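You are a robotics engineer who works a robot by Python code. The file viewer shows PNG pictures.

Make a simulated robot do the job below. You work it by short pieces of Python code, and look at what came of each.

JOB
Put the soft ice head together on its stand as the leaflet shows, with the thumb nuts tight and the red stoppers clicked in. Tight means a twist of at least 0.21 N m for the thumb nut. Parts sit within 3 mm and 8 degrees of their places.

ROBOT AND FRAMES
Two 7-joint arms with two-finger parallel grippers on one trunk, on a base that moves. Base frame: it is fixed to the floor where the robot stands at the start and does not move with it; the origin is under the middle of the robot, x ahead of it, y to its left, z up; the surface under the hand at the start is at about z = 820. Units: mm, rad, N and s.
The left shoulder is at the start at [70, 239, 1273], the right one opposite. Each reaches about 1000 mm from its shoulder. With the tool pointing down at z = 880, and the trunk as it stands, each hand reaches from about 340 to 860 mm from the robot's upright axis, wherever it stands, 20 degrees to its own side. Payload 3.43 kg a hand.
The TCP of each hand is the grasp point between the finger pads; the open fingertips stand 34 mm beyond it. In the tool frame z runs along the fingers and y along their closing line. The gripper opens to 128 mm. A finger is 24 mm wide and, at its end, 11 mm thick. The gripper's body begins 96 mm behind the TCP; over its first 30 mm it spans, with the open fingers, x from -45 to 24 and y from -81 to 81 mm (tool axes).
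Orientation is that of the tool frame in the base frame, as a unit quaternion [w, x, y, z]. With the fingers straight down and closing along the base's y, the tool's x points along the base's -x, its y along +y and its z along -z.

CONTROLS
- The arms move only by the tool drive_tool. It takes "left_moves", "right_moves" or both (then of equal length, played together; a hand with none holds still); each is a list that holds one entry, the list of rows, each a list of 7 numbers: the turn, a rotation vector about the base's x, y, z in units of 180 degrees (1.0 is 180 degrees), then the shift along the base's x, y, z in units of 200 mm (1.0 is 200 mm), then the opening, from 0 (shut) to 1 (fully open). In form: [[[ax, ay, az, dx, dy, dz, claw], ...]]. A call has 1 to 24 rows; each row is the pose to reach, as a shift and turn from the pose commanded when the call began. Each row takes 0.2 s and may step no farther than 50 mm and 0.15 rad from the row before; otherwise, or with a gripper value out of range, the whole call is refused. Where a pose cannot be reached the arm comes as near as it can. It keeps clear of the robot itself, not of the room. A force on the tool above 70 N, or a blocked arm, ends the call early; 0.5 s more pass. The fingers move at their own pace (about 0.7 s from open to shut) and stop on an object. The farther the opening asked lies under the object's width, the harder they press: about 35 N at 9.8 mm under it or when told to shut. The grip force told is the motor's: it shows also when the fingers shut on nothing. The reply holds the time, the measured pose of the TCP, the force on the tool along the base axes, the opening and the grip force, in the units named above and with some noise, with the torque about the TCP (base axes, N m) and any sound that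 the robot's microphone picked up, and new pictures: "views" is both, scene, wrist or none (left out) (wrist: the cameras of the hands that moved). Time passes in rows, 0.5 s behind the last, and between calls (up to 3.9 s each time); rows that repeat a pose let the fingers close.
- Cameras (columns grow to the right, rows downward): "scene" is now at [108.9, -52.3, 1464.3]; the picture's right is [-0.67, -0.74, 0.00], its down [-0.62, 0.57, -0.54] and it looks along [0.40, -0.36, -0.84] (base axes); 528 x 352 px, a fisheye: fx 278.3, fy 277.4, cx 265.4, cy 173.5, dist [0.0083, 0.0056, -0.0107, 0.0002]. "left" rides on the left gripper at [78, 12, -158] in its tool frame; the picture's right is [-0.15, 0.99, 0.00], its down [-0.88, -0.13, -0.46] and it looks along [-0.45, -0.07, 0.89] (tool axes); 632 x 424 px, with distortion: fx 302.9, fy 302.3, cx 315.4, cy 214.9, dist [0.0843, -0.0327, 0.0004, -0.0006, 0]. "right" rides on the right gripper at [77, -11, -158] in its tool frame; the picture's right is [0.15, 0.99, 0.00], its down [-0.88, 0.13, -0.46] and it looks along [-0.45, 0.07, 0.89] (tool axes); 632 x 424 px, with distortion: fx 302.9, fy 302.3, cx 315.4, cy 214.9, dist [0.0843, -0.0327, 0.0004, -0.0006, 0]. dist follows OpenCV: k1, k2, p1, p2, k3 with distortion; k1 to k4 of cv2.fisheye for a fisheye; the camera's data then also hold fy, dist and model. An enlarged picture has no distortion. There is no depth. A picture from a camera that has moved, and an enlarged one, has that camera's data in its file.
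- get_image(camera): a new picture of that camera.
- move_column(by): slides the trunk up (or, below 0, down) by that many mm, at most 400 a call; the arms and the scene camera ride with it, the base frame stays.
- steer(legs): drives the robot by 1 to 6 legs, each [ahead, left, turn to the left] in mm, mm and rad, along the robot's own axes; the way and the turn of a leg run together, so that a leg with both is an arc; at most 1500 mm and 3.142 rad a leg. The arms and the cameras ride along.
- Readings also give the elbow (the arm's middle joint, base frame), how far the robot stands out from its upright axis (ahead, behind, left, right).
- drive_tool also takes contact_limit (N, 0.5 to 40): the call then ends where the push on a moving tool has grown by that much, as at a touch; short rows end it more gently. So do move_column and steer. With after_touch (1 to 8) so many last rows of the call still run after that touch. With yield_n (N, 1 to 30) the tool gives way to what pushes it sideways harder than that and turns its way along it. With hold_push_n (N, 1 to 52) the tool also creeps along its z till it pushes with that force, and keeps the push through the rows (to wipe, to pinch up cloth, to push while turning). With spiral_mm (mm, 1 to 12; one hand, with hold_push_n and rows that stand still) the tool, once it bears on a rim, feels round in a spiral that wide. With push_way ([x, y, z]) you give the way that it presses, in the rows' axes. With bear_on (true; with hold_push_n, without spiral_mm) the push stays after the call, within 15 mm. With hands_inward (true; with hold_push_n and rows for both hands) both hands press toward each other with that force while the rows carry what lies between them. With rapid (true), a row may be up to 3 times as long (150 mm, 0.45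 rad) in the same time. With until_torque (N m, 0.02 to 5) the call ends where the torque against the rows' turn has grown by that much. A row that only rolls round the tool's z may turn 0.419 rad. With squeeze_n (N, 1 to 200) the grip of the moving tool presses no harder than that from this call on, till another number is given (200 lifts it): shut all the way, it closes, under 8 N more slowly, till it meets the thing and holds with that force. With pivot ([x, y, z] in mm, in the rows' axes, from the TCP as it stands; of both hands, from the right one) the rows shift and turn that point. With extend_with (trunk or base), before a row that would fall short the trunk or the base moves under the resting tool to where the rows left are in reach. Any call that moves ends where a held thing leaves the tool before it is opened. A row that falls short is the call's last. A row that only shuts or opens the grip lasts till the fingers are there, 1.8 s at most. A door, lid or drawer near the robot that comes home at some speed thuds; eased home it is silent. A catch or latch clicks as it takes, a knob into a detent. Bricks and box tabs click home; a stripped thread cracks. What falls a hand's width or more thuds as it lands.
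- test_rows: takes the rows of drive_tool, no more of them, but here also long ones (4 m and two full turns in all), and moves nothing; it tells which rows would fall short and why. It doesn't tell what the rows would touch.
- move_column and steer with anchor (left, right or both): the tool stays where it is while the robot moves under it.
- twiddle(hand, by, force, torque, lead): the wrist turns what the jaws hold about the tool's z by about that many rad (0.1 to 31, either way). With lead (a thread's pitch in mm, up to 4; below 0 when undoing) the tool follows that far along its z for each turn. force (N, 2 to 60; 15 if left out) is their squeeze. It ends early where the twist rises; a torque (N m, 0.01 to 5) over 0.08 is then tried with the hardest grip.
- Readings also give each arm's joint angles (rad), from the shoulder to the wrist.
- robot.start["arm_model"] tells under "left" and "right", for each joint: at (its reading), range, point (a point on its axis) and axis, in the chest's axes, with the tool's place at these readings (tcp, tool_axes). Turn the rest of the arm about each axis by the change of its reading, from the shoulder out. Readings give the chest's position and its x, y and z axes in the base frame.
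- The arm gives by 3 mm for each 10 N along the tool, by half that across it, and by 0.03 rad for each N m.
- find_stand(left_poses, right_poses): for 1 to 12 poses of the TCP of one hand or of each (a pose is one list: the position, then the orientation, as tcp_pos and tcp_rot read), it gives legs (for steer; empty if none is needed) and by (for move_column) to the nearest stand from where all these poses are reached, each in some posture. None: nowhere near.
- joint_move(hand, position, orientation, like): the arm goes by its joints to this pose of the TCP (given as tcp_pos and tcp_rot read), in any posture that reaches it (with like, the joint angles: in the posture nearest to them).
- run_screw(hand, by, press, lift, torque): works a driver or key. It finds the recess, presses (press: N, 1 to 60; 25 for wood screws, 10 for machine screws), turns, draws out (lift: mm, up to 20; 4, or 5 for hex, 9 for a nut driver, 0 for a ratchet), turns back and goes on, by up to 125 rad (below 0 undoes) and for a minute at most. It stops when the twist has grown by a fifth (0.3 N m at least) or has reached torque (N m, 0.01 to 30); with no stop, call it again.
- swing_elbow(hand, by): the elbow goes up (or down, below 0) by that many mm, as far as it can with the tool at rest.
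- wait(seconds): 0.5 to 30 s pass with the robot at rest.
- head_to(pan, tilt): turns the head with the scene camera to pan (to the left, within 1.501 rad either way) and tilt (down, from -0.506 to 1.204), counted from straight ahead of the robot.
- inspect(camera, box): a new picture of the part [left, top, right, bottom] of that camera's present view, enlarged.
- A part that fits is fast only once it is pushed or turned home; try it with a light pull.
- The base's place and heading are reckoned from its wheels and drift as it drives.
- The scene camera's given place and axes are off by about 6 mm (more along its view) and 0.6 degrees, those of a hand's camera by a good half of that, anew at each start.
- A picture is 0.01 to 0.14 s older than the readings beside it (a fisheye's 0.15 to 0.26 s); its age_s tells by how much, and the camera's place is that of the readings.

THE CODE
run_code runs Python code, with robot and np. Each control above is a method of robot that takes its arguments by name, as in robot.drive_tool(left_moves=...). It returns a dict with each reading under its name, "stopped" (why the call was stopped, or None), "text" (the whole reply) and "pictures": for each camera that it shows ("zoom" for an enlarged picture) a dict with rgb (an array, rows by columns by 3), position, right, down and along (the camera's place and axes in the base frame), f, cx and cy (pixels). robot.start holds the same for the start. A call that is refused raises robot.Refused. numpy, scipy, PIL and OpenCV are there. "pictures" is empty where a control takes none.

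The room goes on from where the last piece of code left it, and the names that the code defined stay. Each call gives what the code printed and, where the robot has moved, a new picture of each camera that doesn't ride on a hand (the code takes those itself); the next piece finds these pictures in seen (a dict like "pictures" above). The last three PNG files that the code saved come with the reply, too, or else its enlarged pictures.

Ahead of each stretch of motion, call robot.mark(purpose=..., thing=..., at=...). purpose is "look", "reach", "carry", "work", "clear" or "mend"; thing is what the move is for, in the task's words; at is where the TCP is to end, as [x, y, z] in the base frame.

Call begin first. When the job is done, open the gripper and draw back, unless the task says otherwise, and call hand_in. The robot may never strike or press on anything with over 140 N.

Request:
begin()

```text
The code runs in /workdir/runs/start0.
time_s: 0.0
left_tcp_pos: [568.9, -65.5, 1202.3]
left_tcp_rot: [0.0, 0.001, 1.0, 0.001]
left_ft_force: [0.2, -1.3, 0.9]
left_ft_torque: [-0.02, 0.01, -0.02]
left_gripper_width: 128.0
left_grasp_force: 0.1
left_joint angles: [1.843, 0.127, -1.494, 1.517, 1.834, -1.693, 1.417]
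left_elbow: [481.9, 263.5, 1391.4]
right_tcp_pos: [351.1, -491.7, 1195.0]
right_tcp_rot: [0.0, 0.0, 1.0, 0.001]
right_ft_force: [-0.3, 0.0, -0.1]
right_ft_torque: [-0.01, -0.01, -0.06]
right_gripper_width: 127.9
right_grasp_force: 0.1
right_joint angles: [0.602, 1.55, -0.056, 2.227, -1.232, 2.005, -2.403]
right_elbow: [104.8, -667.2, 1282.2]
trunk travel left (down, up): [-753.0, 187.0]
robot x, y, heading: [2.5, -0.2, 0.002]
stands out: [614.0, 299.0, 323.0, 745.0]
chest position: [3.1, -2.9, 1272.3]
chest axes: [[1.0, 0.0, -0.0033], [0.0, 1.0, 0.0022], [0.0033, -0.0022, 1.0]]
head pan, tilt: [-0.738, 0.997]
at 0 s; pictures: scene
```

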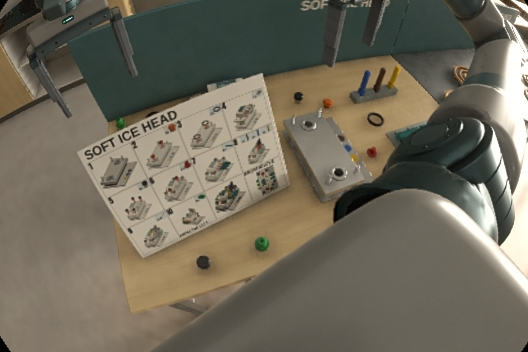

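```python
import os, json
from PIL import Image
print(os.getcwd())
print(robot.start.keys())
print(robot.start['arm_model'])
def save(p,name,scale=1):
    im=Image.fromarray(p['rgb'].astype(np.uint8))
    if scale!=1: im=im.resize((int(im.width*scale),int(im.height*scale)),Image.LANCZOS)
    im.save(name)
def meta(p): return {k:v for k,v in p.items() if k!='rgb'}
rl=robot.get_image(camera='left'); rr=robot.get_image(camera='right')
print(rl['text']); print(meta(rl['pictures']['left'])); print(meta(rr['pictures']['right']))
L0=rl['pictures']['left']; R0=rr['pictures']['right']
save(L0,'l0.png',2); save(R0,'r0.png',2)
z=robot.inspect(camera='scene',box=[70,65,300,265])
print(meta(z['pictures']['zoom']), z['pictures']['zoom']['rgb'].shape)
save(z['pictures']['zoom'],'z0.png')
```

```text
/workdir/runs/start0
dict_keys(['stopped', 'text', 'time_s', 'left_tcp_pos', 'left_tcp_rot', 'left_ft_force', 'left_ft_torque', 'left_gripper_width', 'left_grasp_force', 'left_joint angles', 'left_elbow', 'right_tcp_pos', 'right_tcp_rot', 'right_ft_force', 'right_ft_torque', 'right_gripper_width', 'right_grasp_force', 'right_joint angles', 'right_elbow', 'trunk travel left (down, up)', 'robot x, y, heading', 'stands out', 'chest position', 'chest axes', 'head pan, tilt', 'pictures', 'arm_model'])
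{'left': {'at': [1.84342, 0.12723, -1.49365, 1.51687, 1.83486, -1.6921, 1.41721], 'range': [[-1.15192, 2.96706], [-0.40143, 2.56563], [-2.56563, 2.56563], [0.03491, 2.51327], [-2.86234, 2.86234], [-2.00713, 2.00713], [-3.00197, 3.00197]], 'point': [[65.8, 166.0, 0.2], [65.8, 242.2, 0.1], [188.5, 258.6, 34.8], [478.0, 264.5, 119.3], [525.3, 164.8, 141.4], [560.1, -59.6, 170.1], [560.4, -59.8, 115.1]], 'axis': [[0.0, -1.0, 0.0022], [-0.2725, 0.0021, 0.9622], [-0.9544, -0.1275, -0.27], [0.2811, -0.0786, -0.9565], [-0.152, 0.9804, -0.1252], [-0.9881, -0.1538, -0.0049], [-0.0054, 0.0034, 1.0]], 'slides': [False, False, False, False, False, False, False], 'tcp': [561.3, -60.4, -65.9], 'tool_axes': [[-1.0, -0.0008, -0.0054], [-0.0008, 1.0, -0.0034], [0.0054, -0.0034, -1.0]]}, 'right': {'at': [0.60161, 1.55073, -0.05498, 2.22634, -1.23185, 2.00521, -2.40297], 'range': [[-1.15192, 2.96706], [-0.40143, 2.56563], [-2.56563, 2.56563], [0.03491, 2.51327], [-2.86234, 2.86234], [-2.00713, 2.00713], [-3.00197, 3.00197]], 'point': [[65.8, -160.5, 0.9], [65.8, -236.7, 1.1], [67.3, -365.2, -0.8], [98.5, -664.9, 12.0], [187.9, -624.9, 67.6], [340.9, -485.0, 164.4], [341.3, -485.2, 109.4]], 'axis': [[0.0, -1.0, 0.0022], [-0.8226, -0.0012, -0.5686], [0.0114, -0.9998, -0.0144], [-0.5224, -0.0183, 0.8525], [0.6689, 0.6113, 0.423], [-0.6725, 0.7401, -0.0062], [0.0059, -0.003, -1.0]], 'slides': [False, False, False, False, False, False, False], 'tcp': [342.3, -485.7, -71.6], 'tool_axes': [[-1.0, 0.0011, -0.0059], [0.0011, 1.0, -0.003], [0.0059, -0.003, -1.0]]}}
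taken
{'position': array([ 491.6,  -55.7, 1361. ]), 'right': array([1.442e-01, 9.895e-01, 4.000e-04]), 'down': array([ 0.8813, -0.1285,  0.4548]), 'along': array([ 0.4502, -0.0653, -0.8906]), 'f': 302.9, 'cx': 315.4, 'cy': 214.9, 'fy': 302.3, 'dist': array([ 0.0843, -0.0327,  0.0004, -0.0006,  0.    ]), 'model': 'radial', 'age_s': 0.04}
{'position': array([ 273. , -502.2, 1354.4]), 'right': array([-1.456e-01,  9.894e-01, -9.000e-04]), 'down': array([0.8809, 0.1301, 0.4551]), 'along': array([ 0.4504,  0.0654, -0.8904]), 'f': 302.9, 'cx': 315.4, 'cy': 214.9, 'fy': 302.3, 'dist': array([ 0.0843, -0.0327,  0.0004, -0.0006,  0.    ]), 'model': 'radial', 'age_s': 0.032}
{'position': array([ 108.9,  -52.3, 1464.3]), 'right': array([-6.729e-01, -7.397e-01,  6.000e-04]), 'down': array([-0.6228,  0.5661, -0.54  ]), 'along': array([ 0.3991, -0.3638, -0.8416]), 'f': 512.2, 'cx': 460.5, 'cy': 286.0, 'age_s': 0.233} (528, 528, 3)
at 0 s; pictures: l0.png, r0.png, z0.png
```

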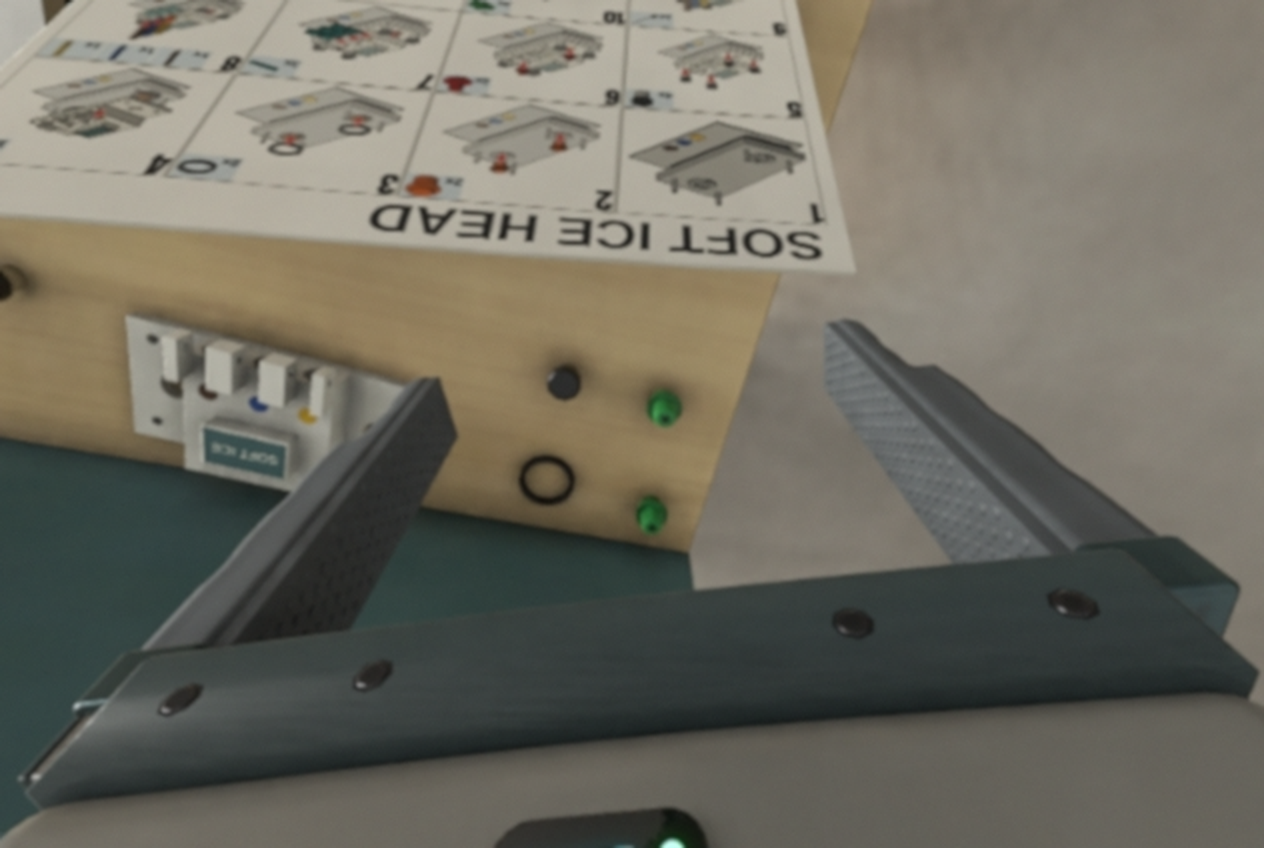

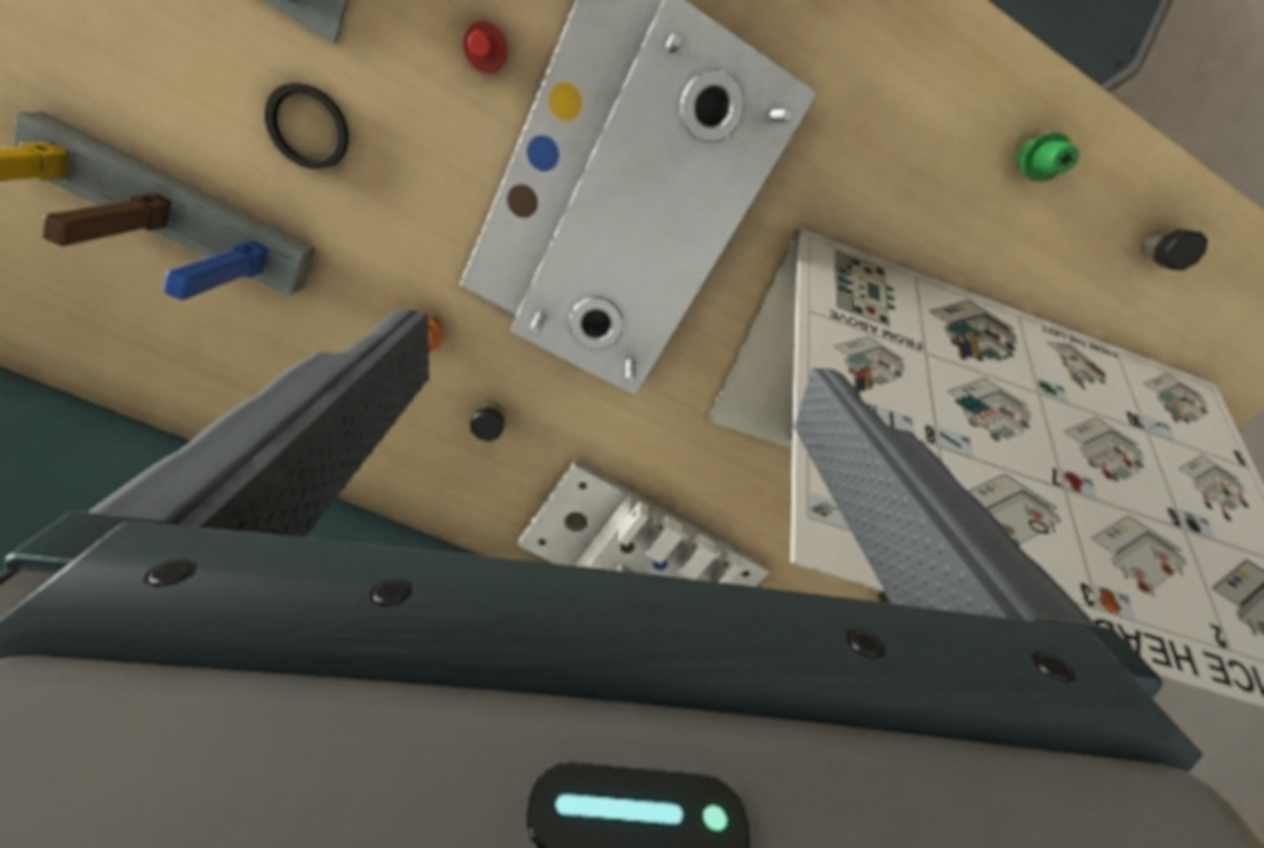

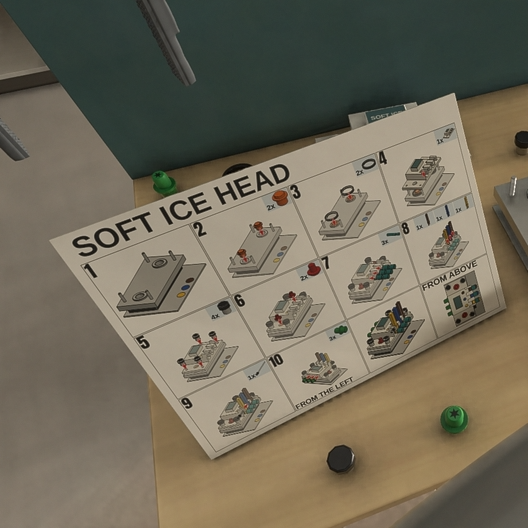

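```python
def zoom(cam,box,name=None,scale=1):
    z=robot.inspect(camera=cam,box=[int(round(b)) for b in box])['pictures']['zoom']
    if name: save(z,name,scale)
    return z
def zc(cam,cx,cy,w,name=None,scale=1):
    return zoom(cam,[cx-w/2,cy-w/2,cx+w/2,cy+w/2],name,scale)
z1=zc('scene',118,170,60,'p1.png',2)
z2=zc('scene',163,150,60,'p2.png',2)
z3=zc('scene',206,132,60,'p3.png',2)
print(z1['rgb'].shape)
```

```text
(528, 528, 3)
at 0 s; pictures: p1.png, p2.png, p3.png
```

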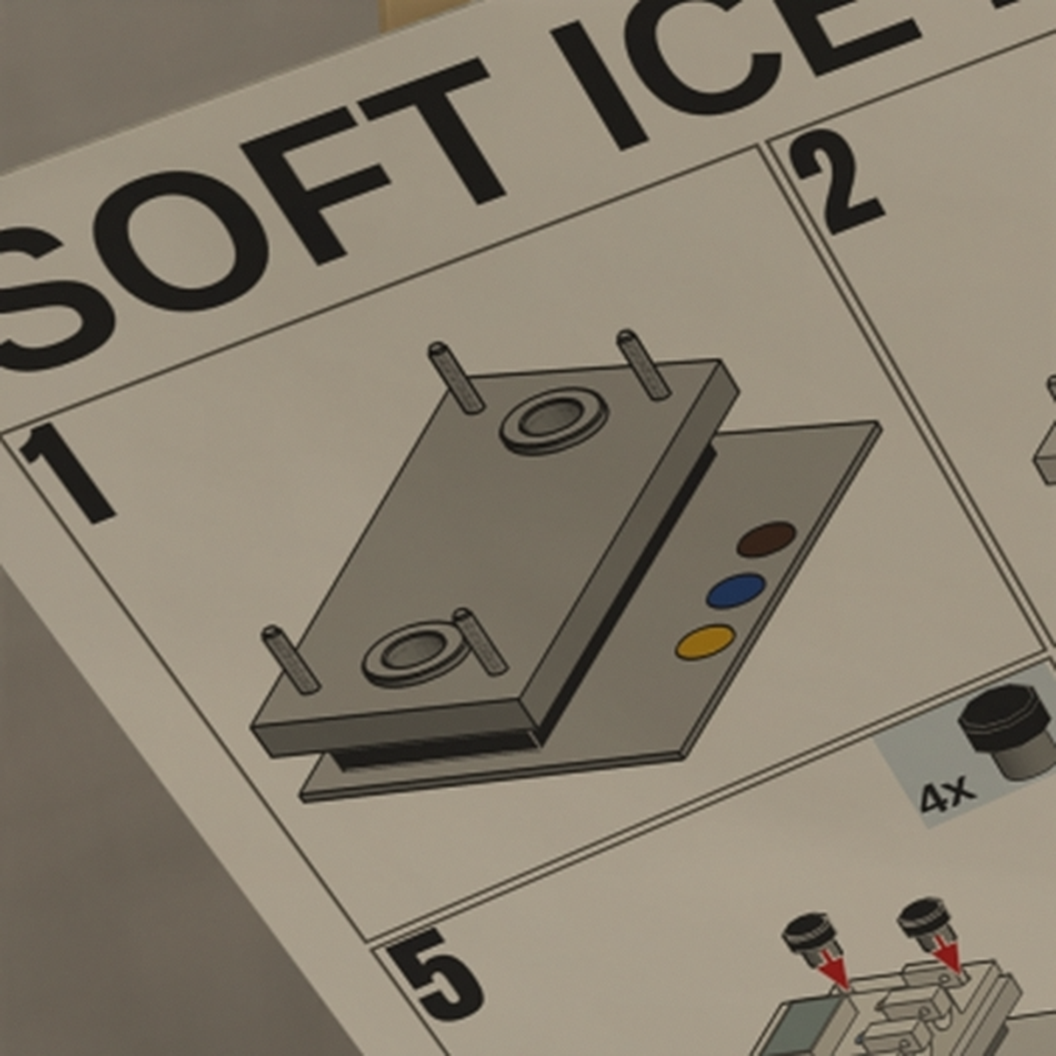

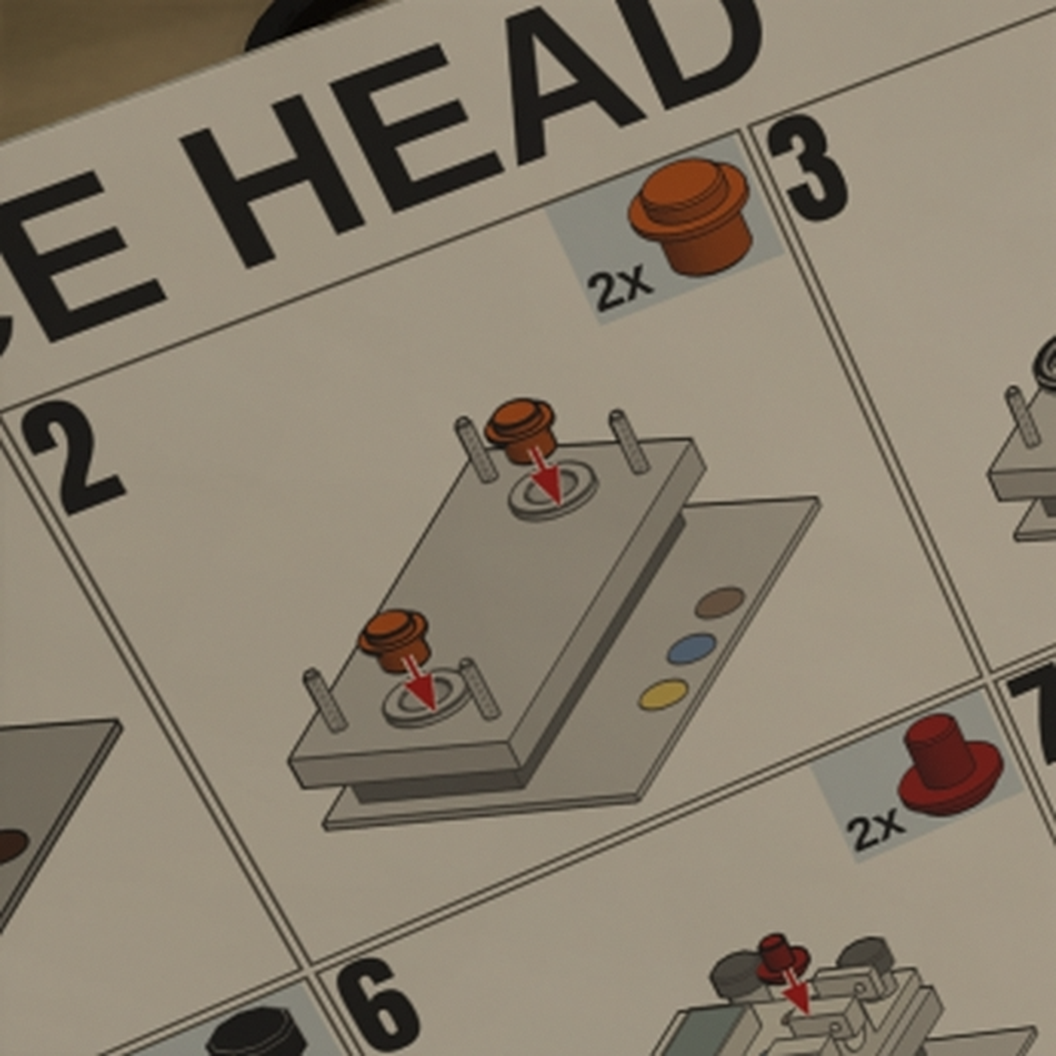

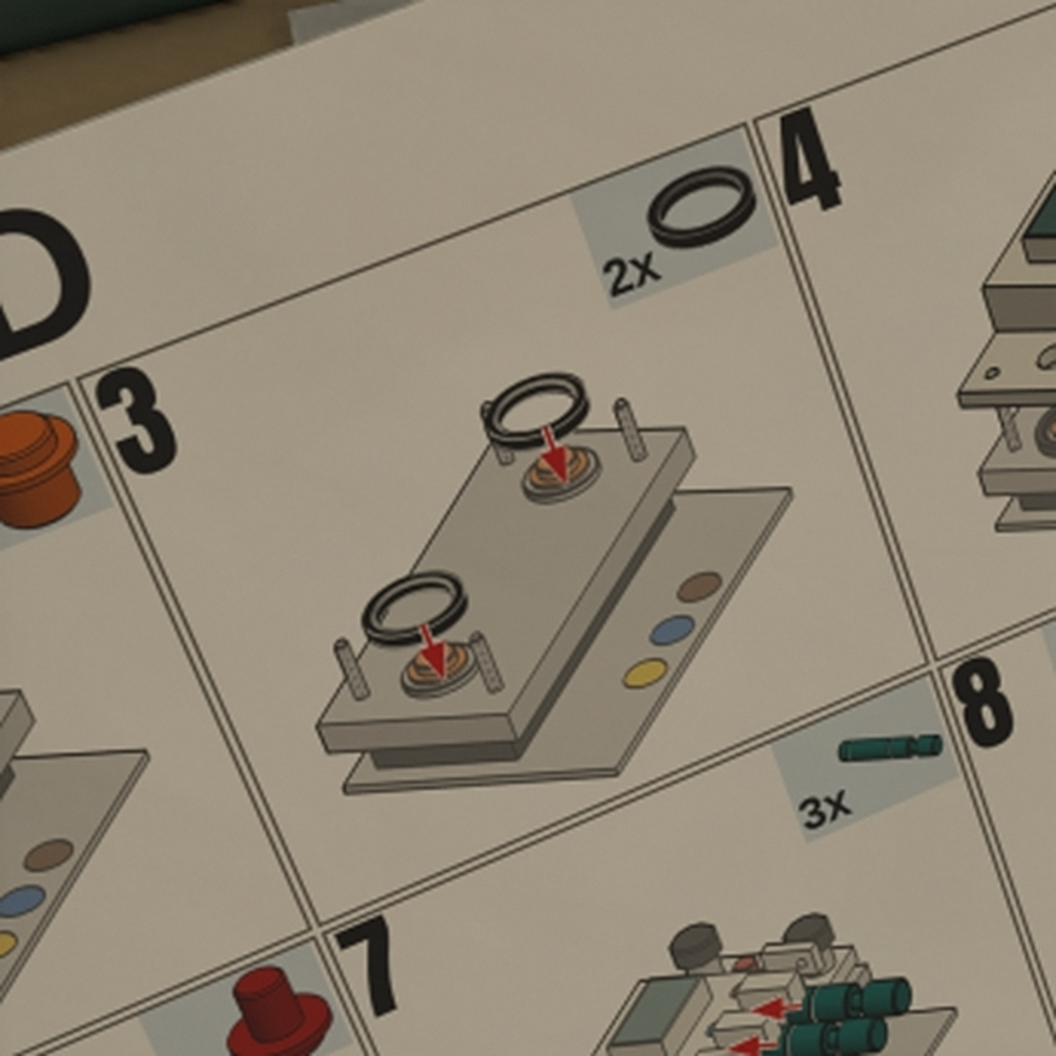

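```python
z4=zc('scene',247,113,50,'p4.png',2)
z5=zc('scene',137,205,50,'p5.png',2)
z6=zc('scene',179,185,50,'p6.png',2)
```

```text
at 0 s; pictures: p4.png, p5.png, p6.png
```

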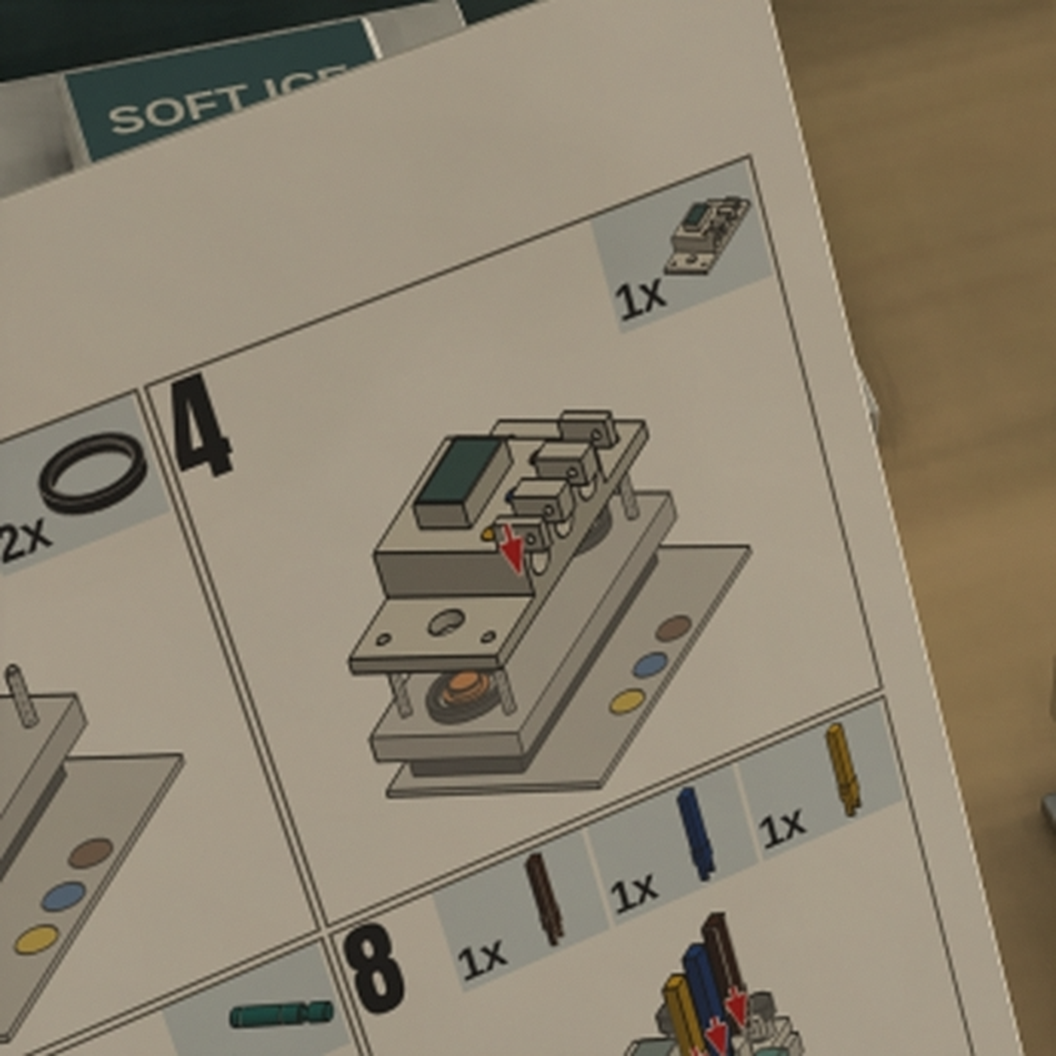

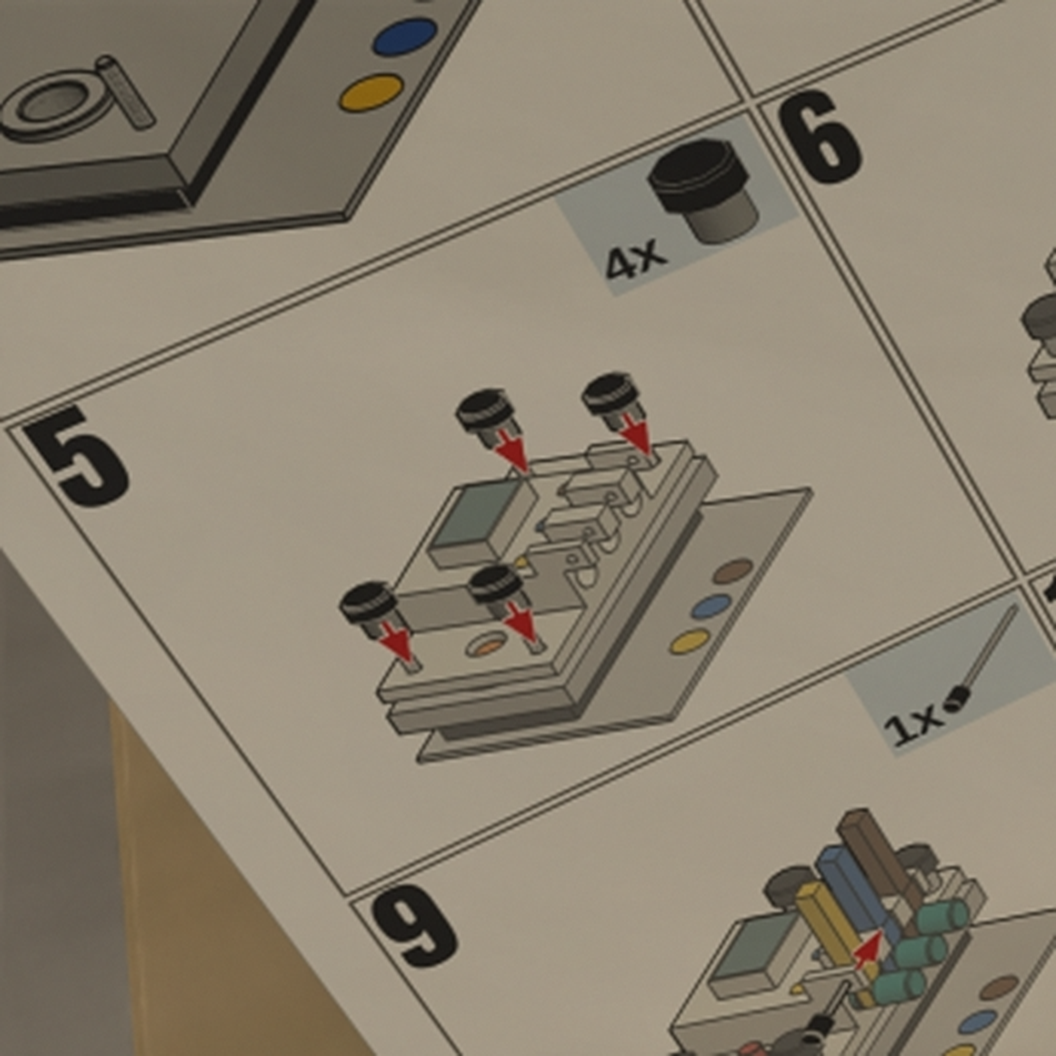

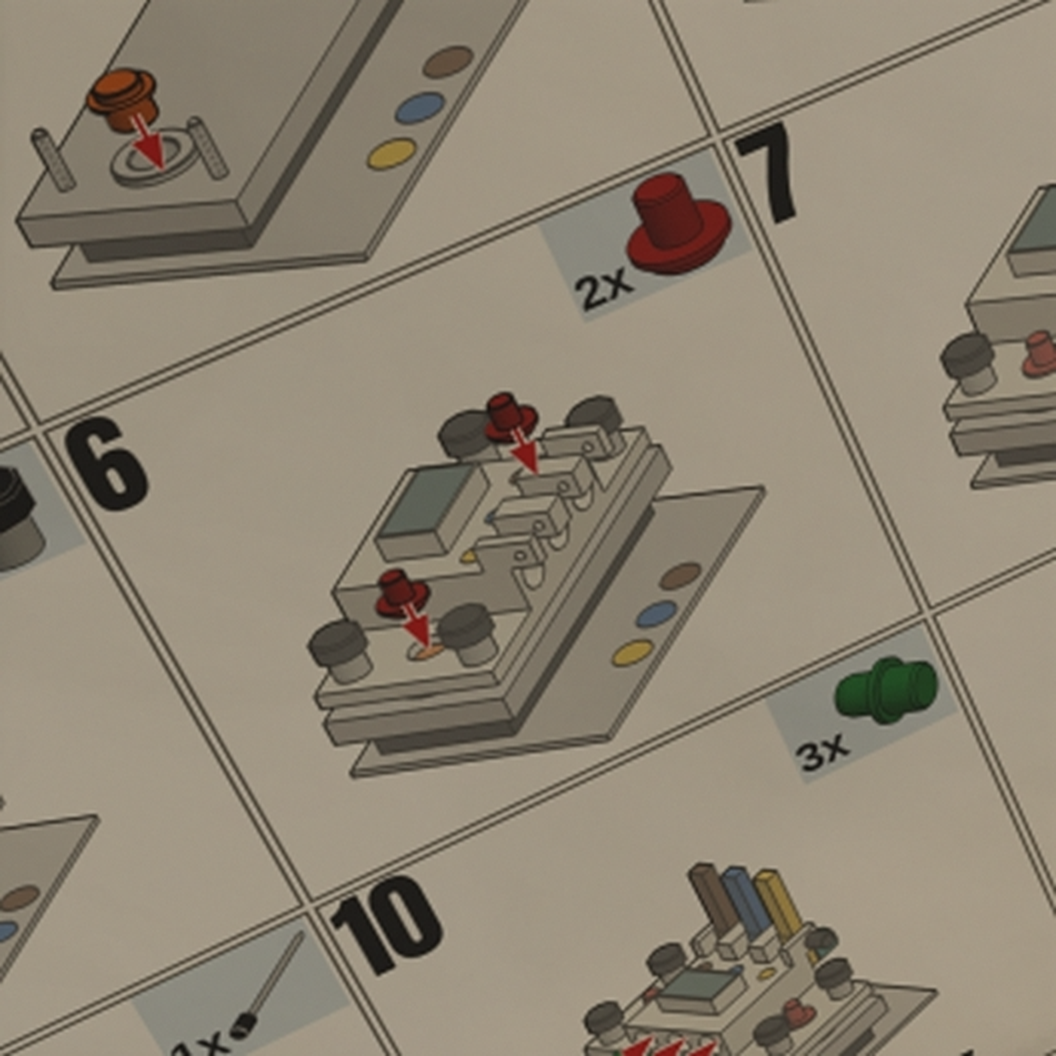

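```python
z7=zc('scene',220,167,48,'p7.png',2)
z8=zc('scene',258,149,48,'p8.png',2)
z9=zc('scene',155,235,48,'p9.png',2)
```

```text
at 0 s; pictures: p7.png, p8.png, p9.png
```

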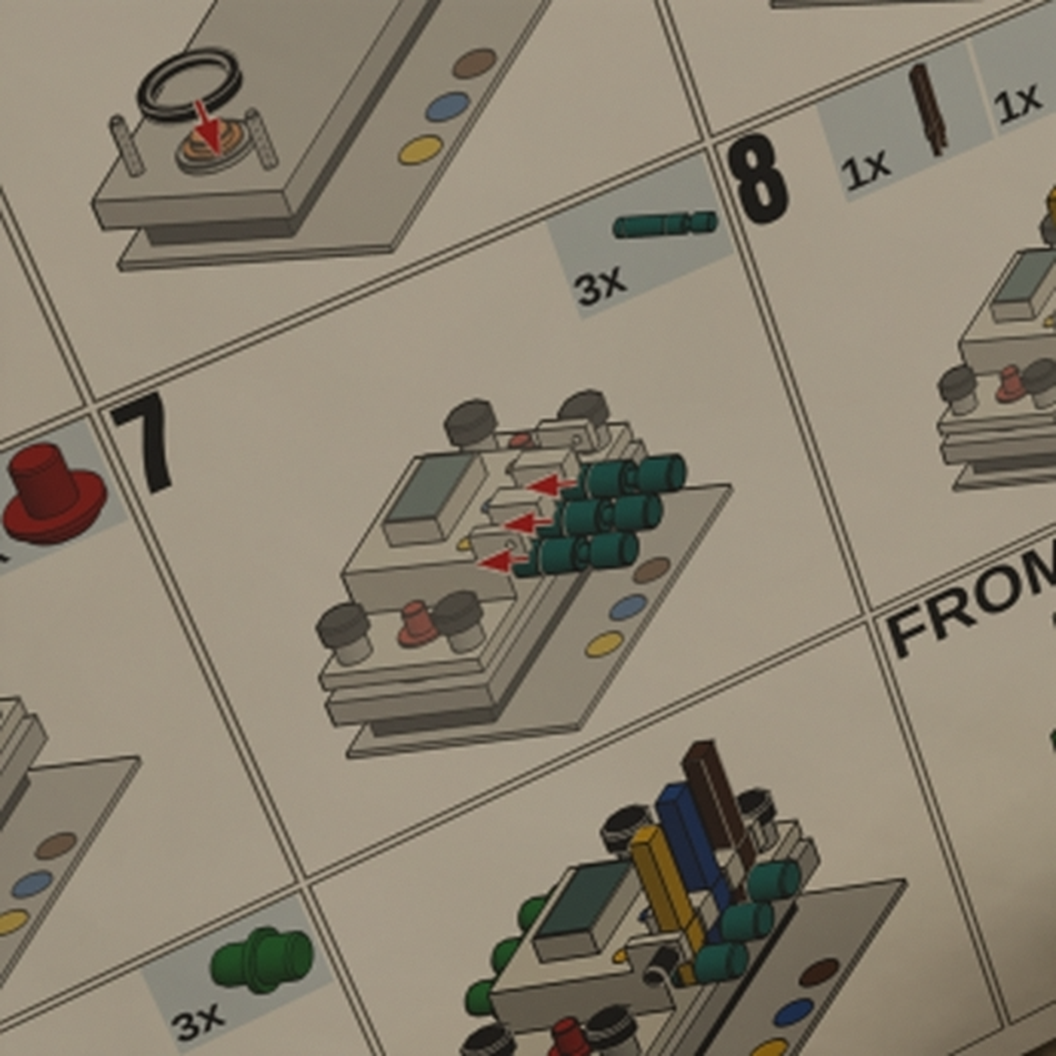

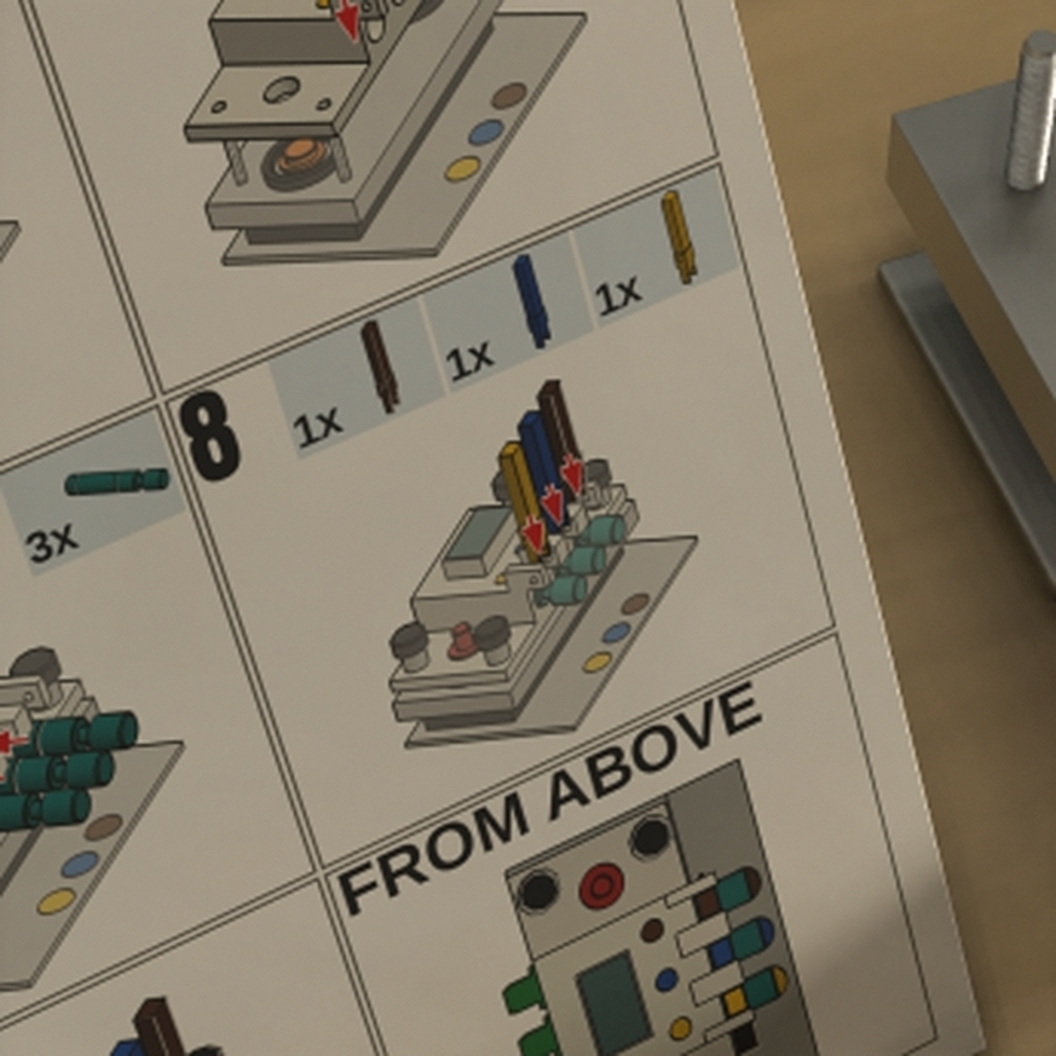

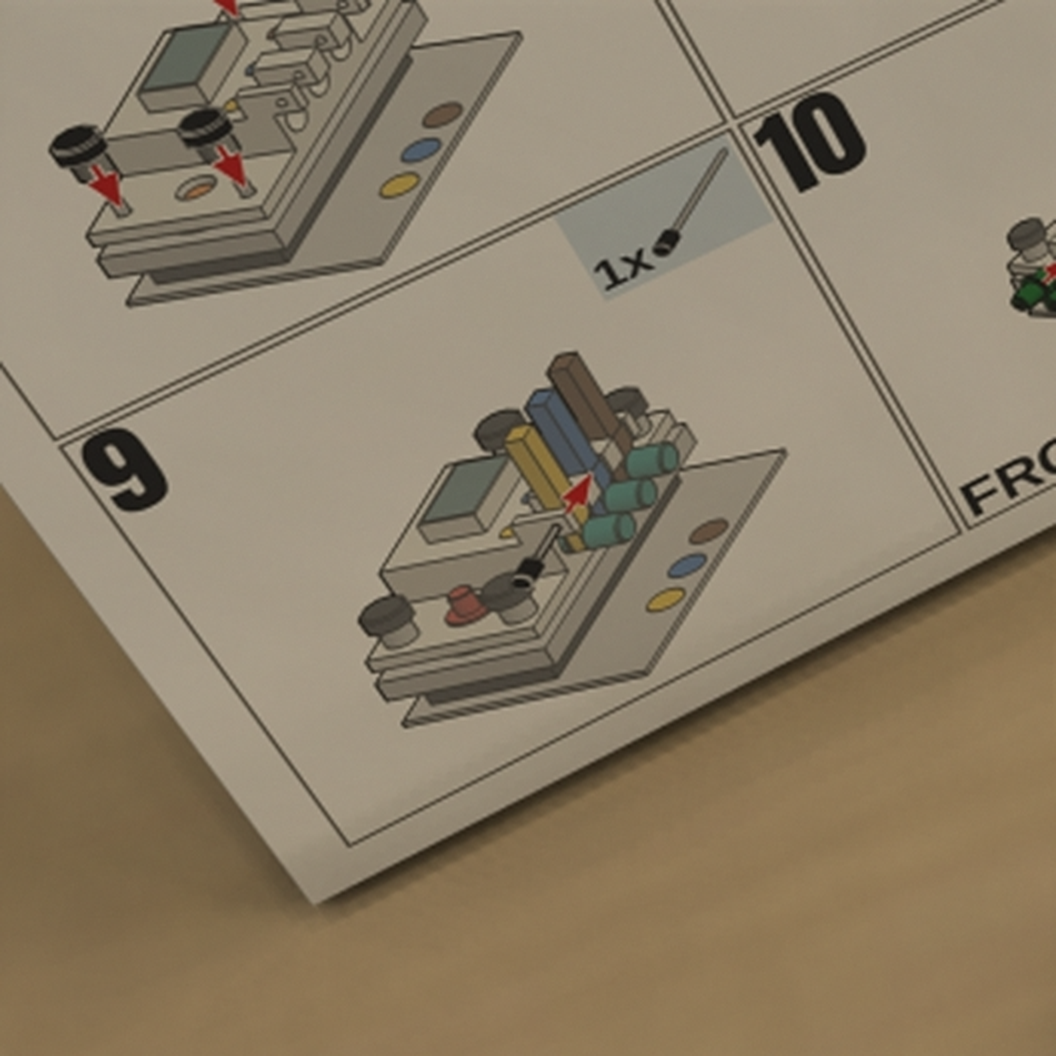

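```python
z10=zc('scene',193,217,46,'p10.png',2)
z11=zc('scene',230,198,46,'p11.png',2)
z12=zc('scene',267,180,46,'p12.png',2)
```

```text
at 0 s; pictures: p10.png, p11.png, p12.png
```

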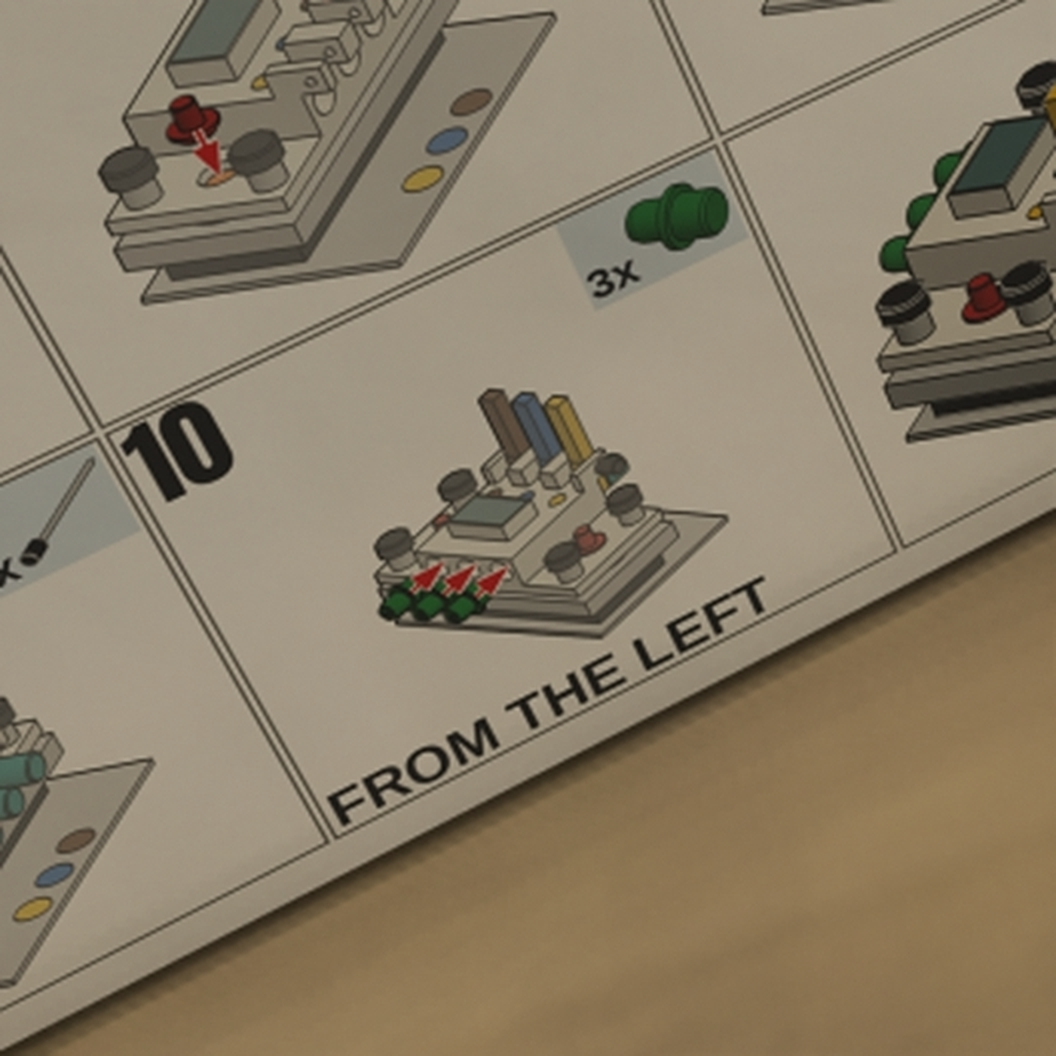

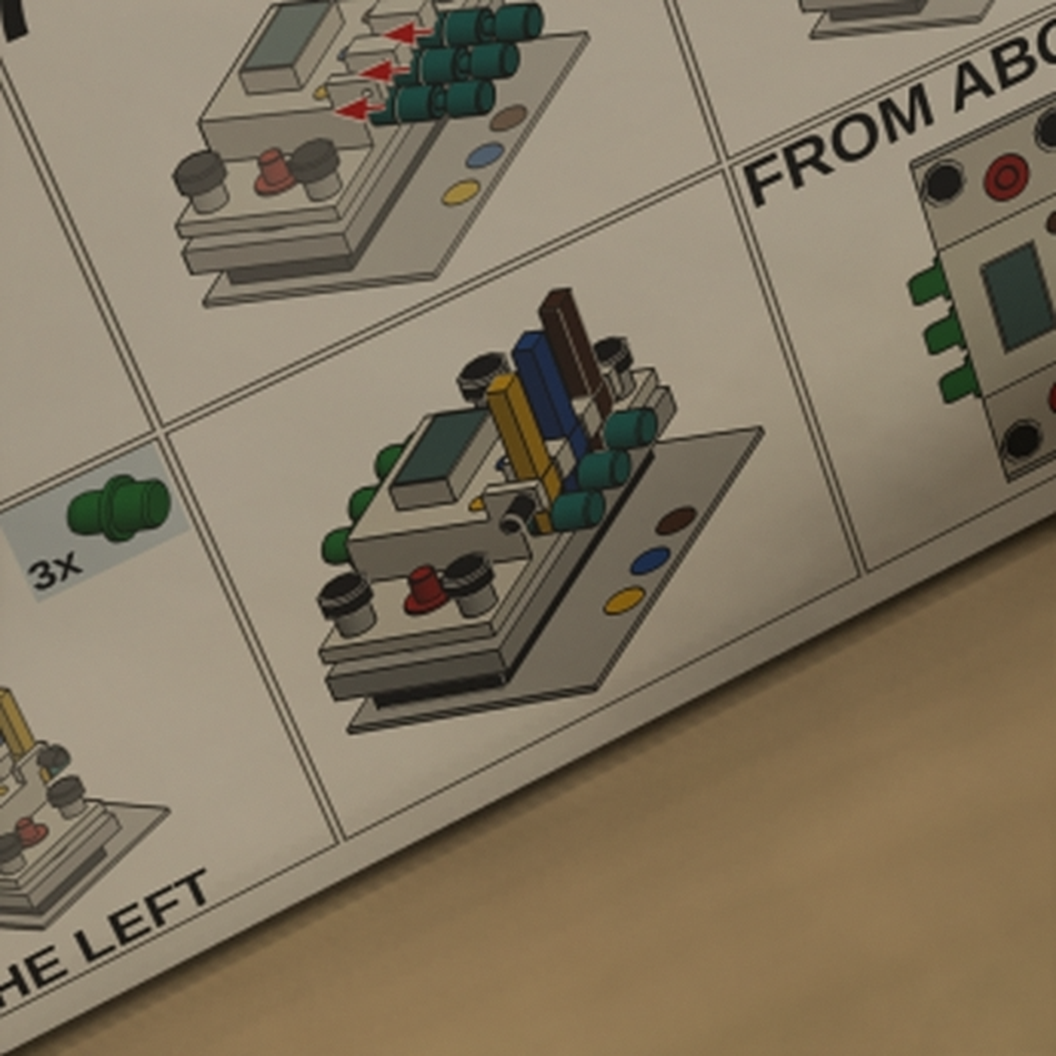

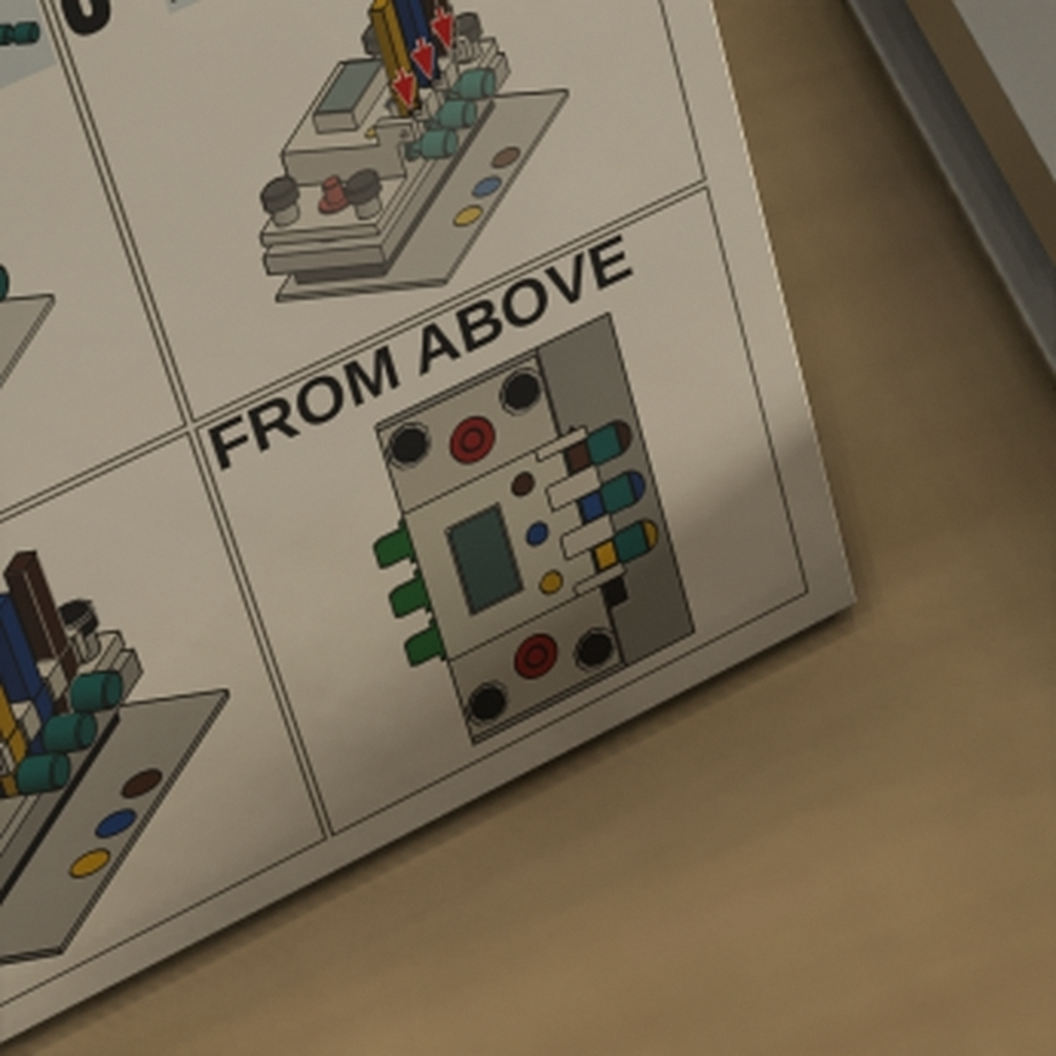

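```python
za=zoom('scene',[275,40,445,210],'a.png',2)
zb=zoom('scene',[360,40,528,208],'b.png',2)
zd=zoom('left',[50,130,200,280],'c.png',1.6)
print(zd['rgb'].shape)
```

```text
(421, 632, 3)
at 0 s; pictures: a.png, b.png, c.png
```

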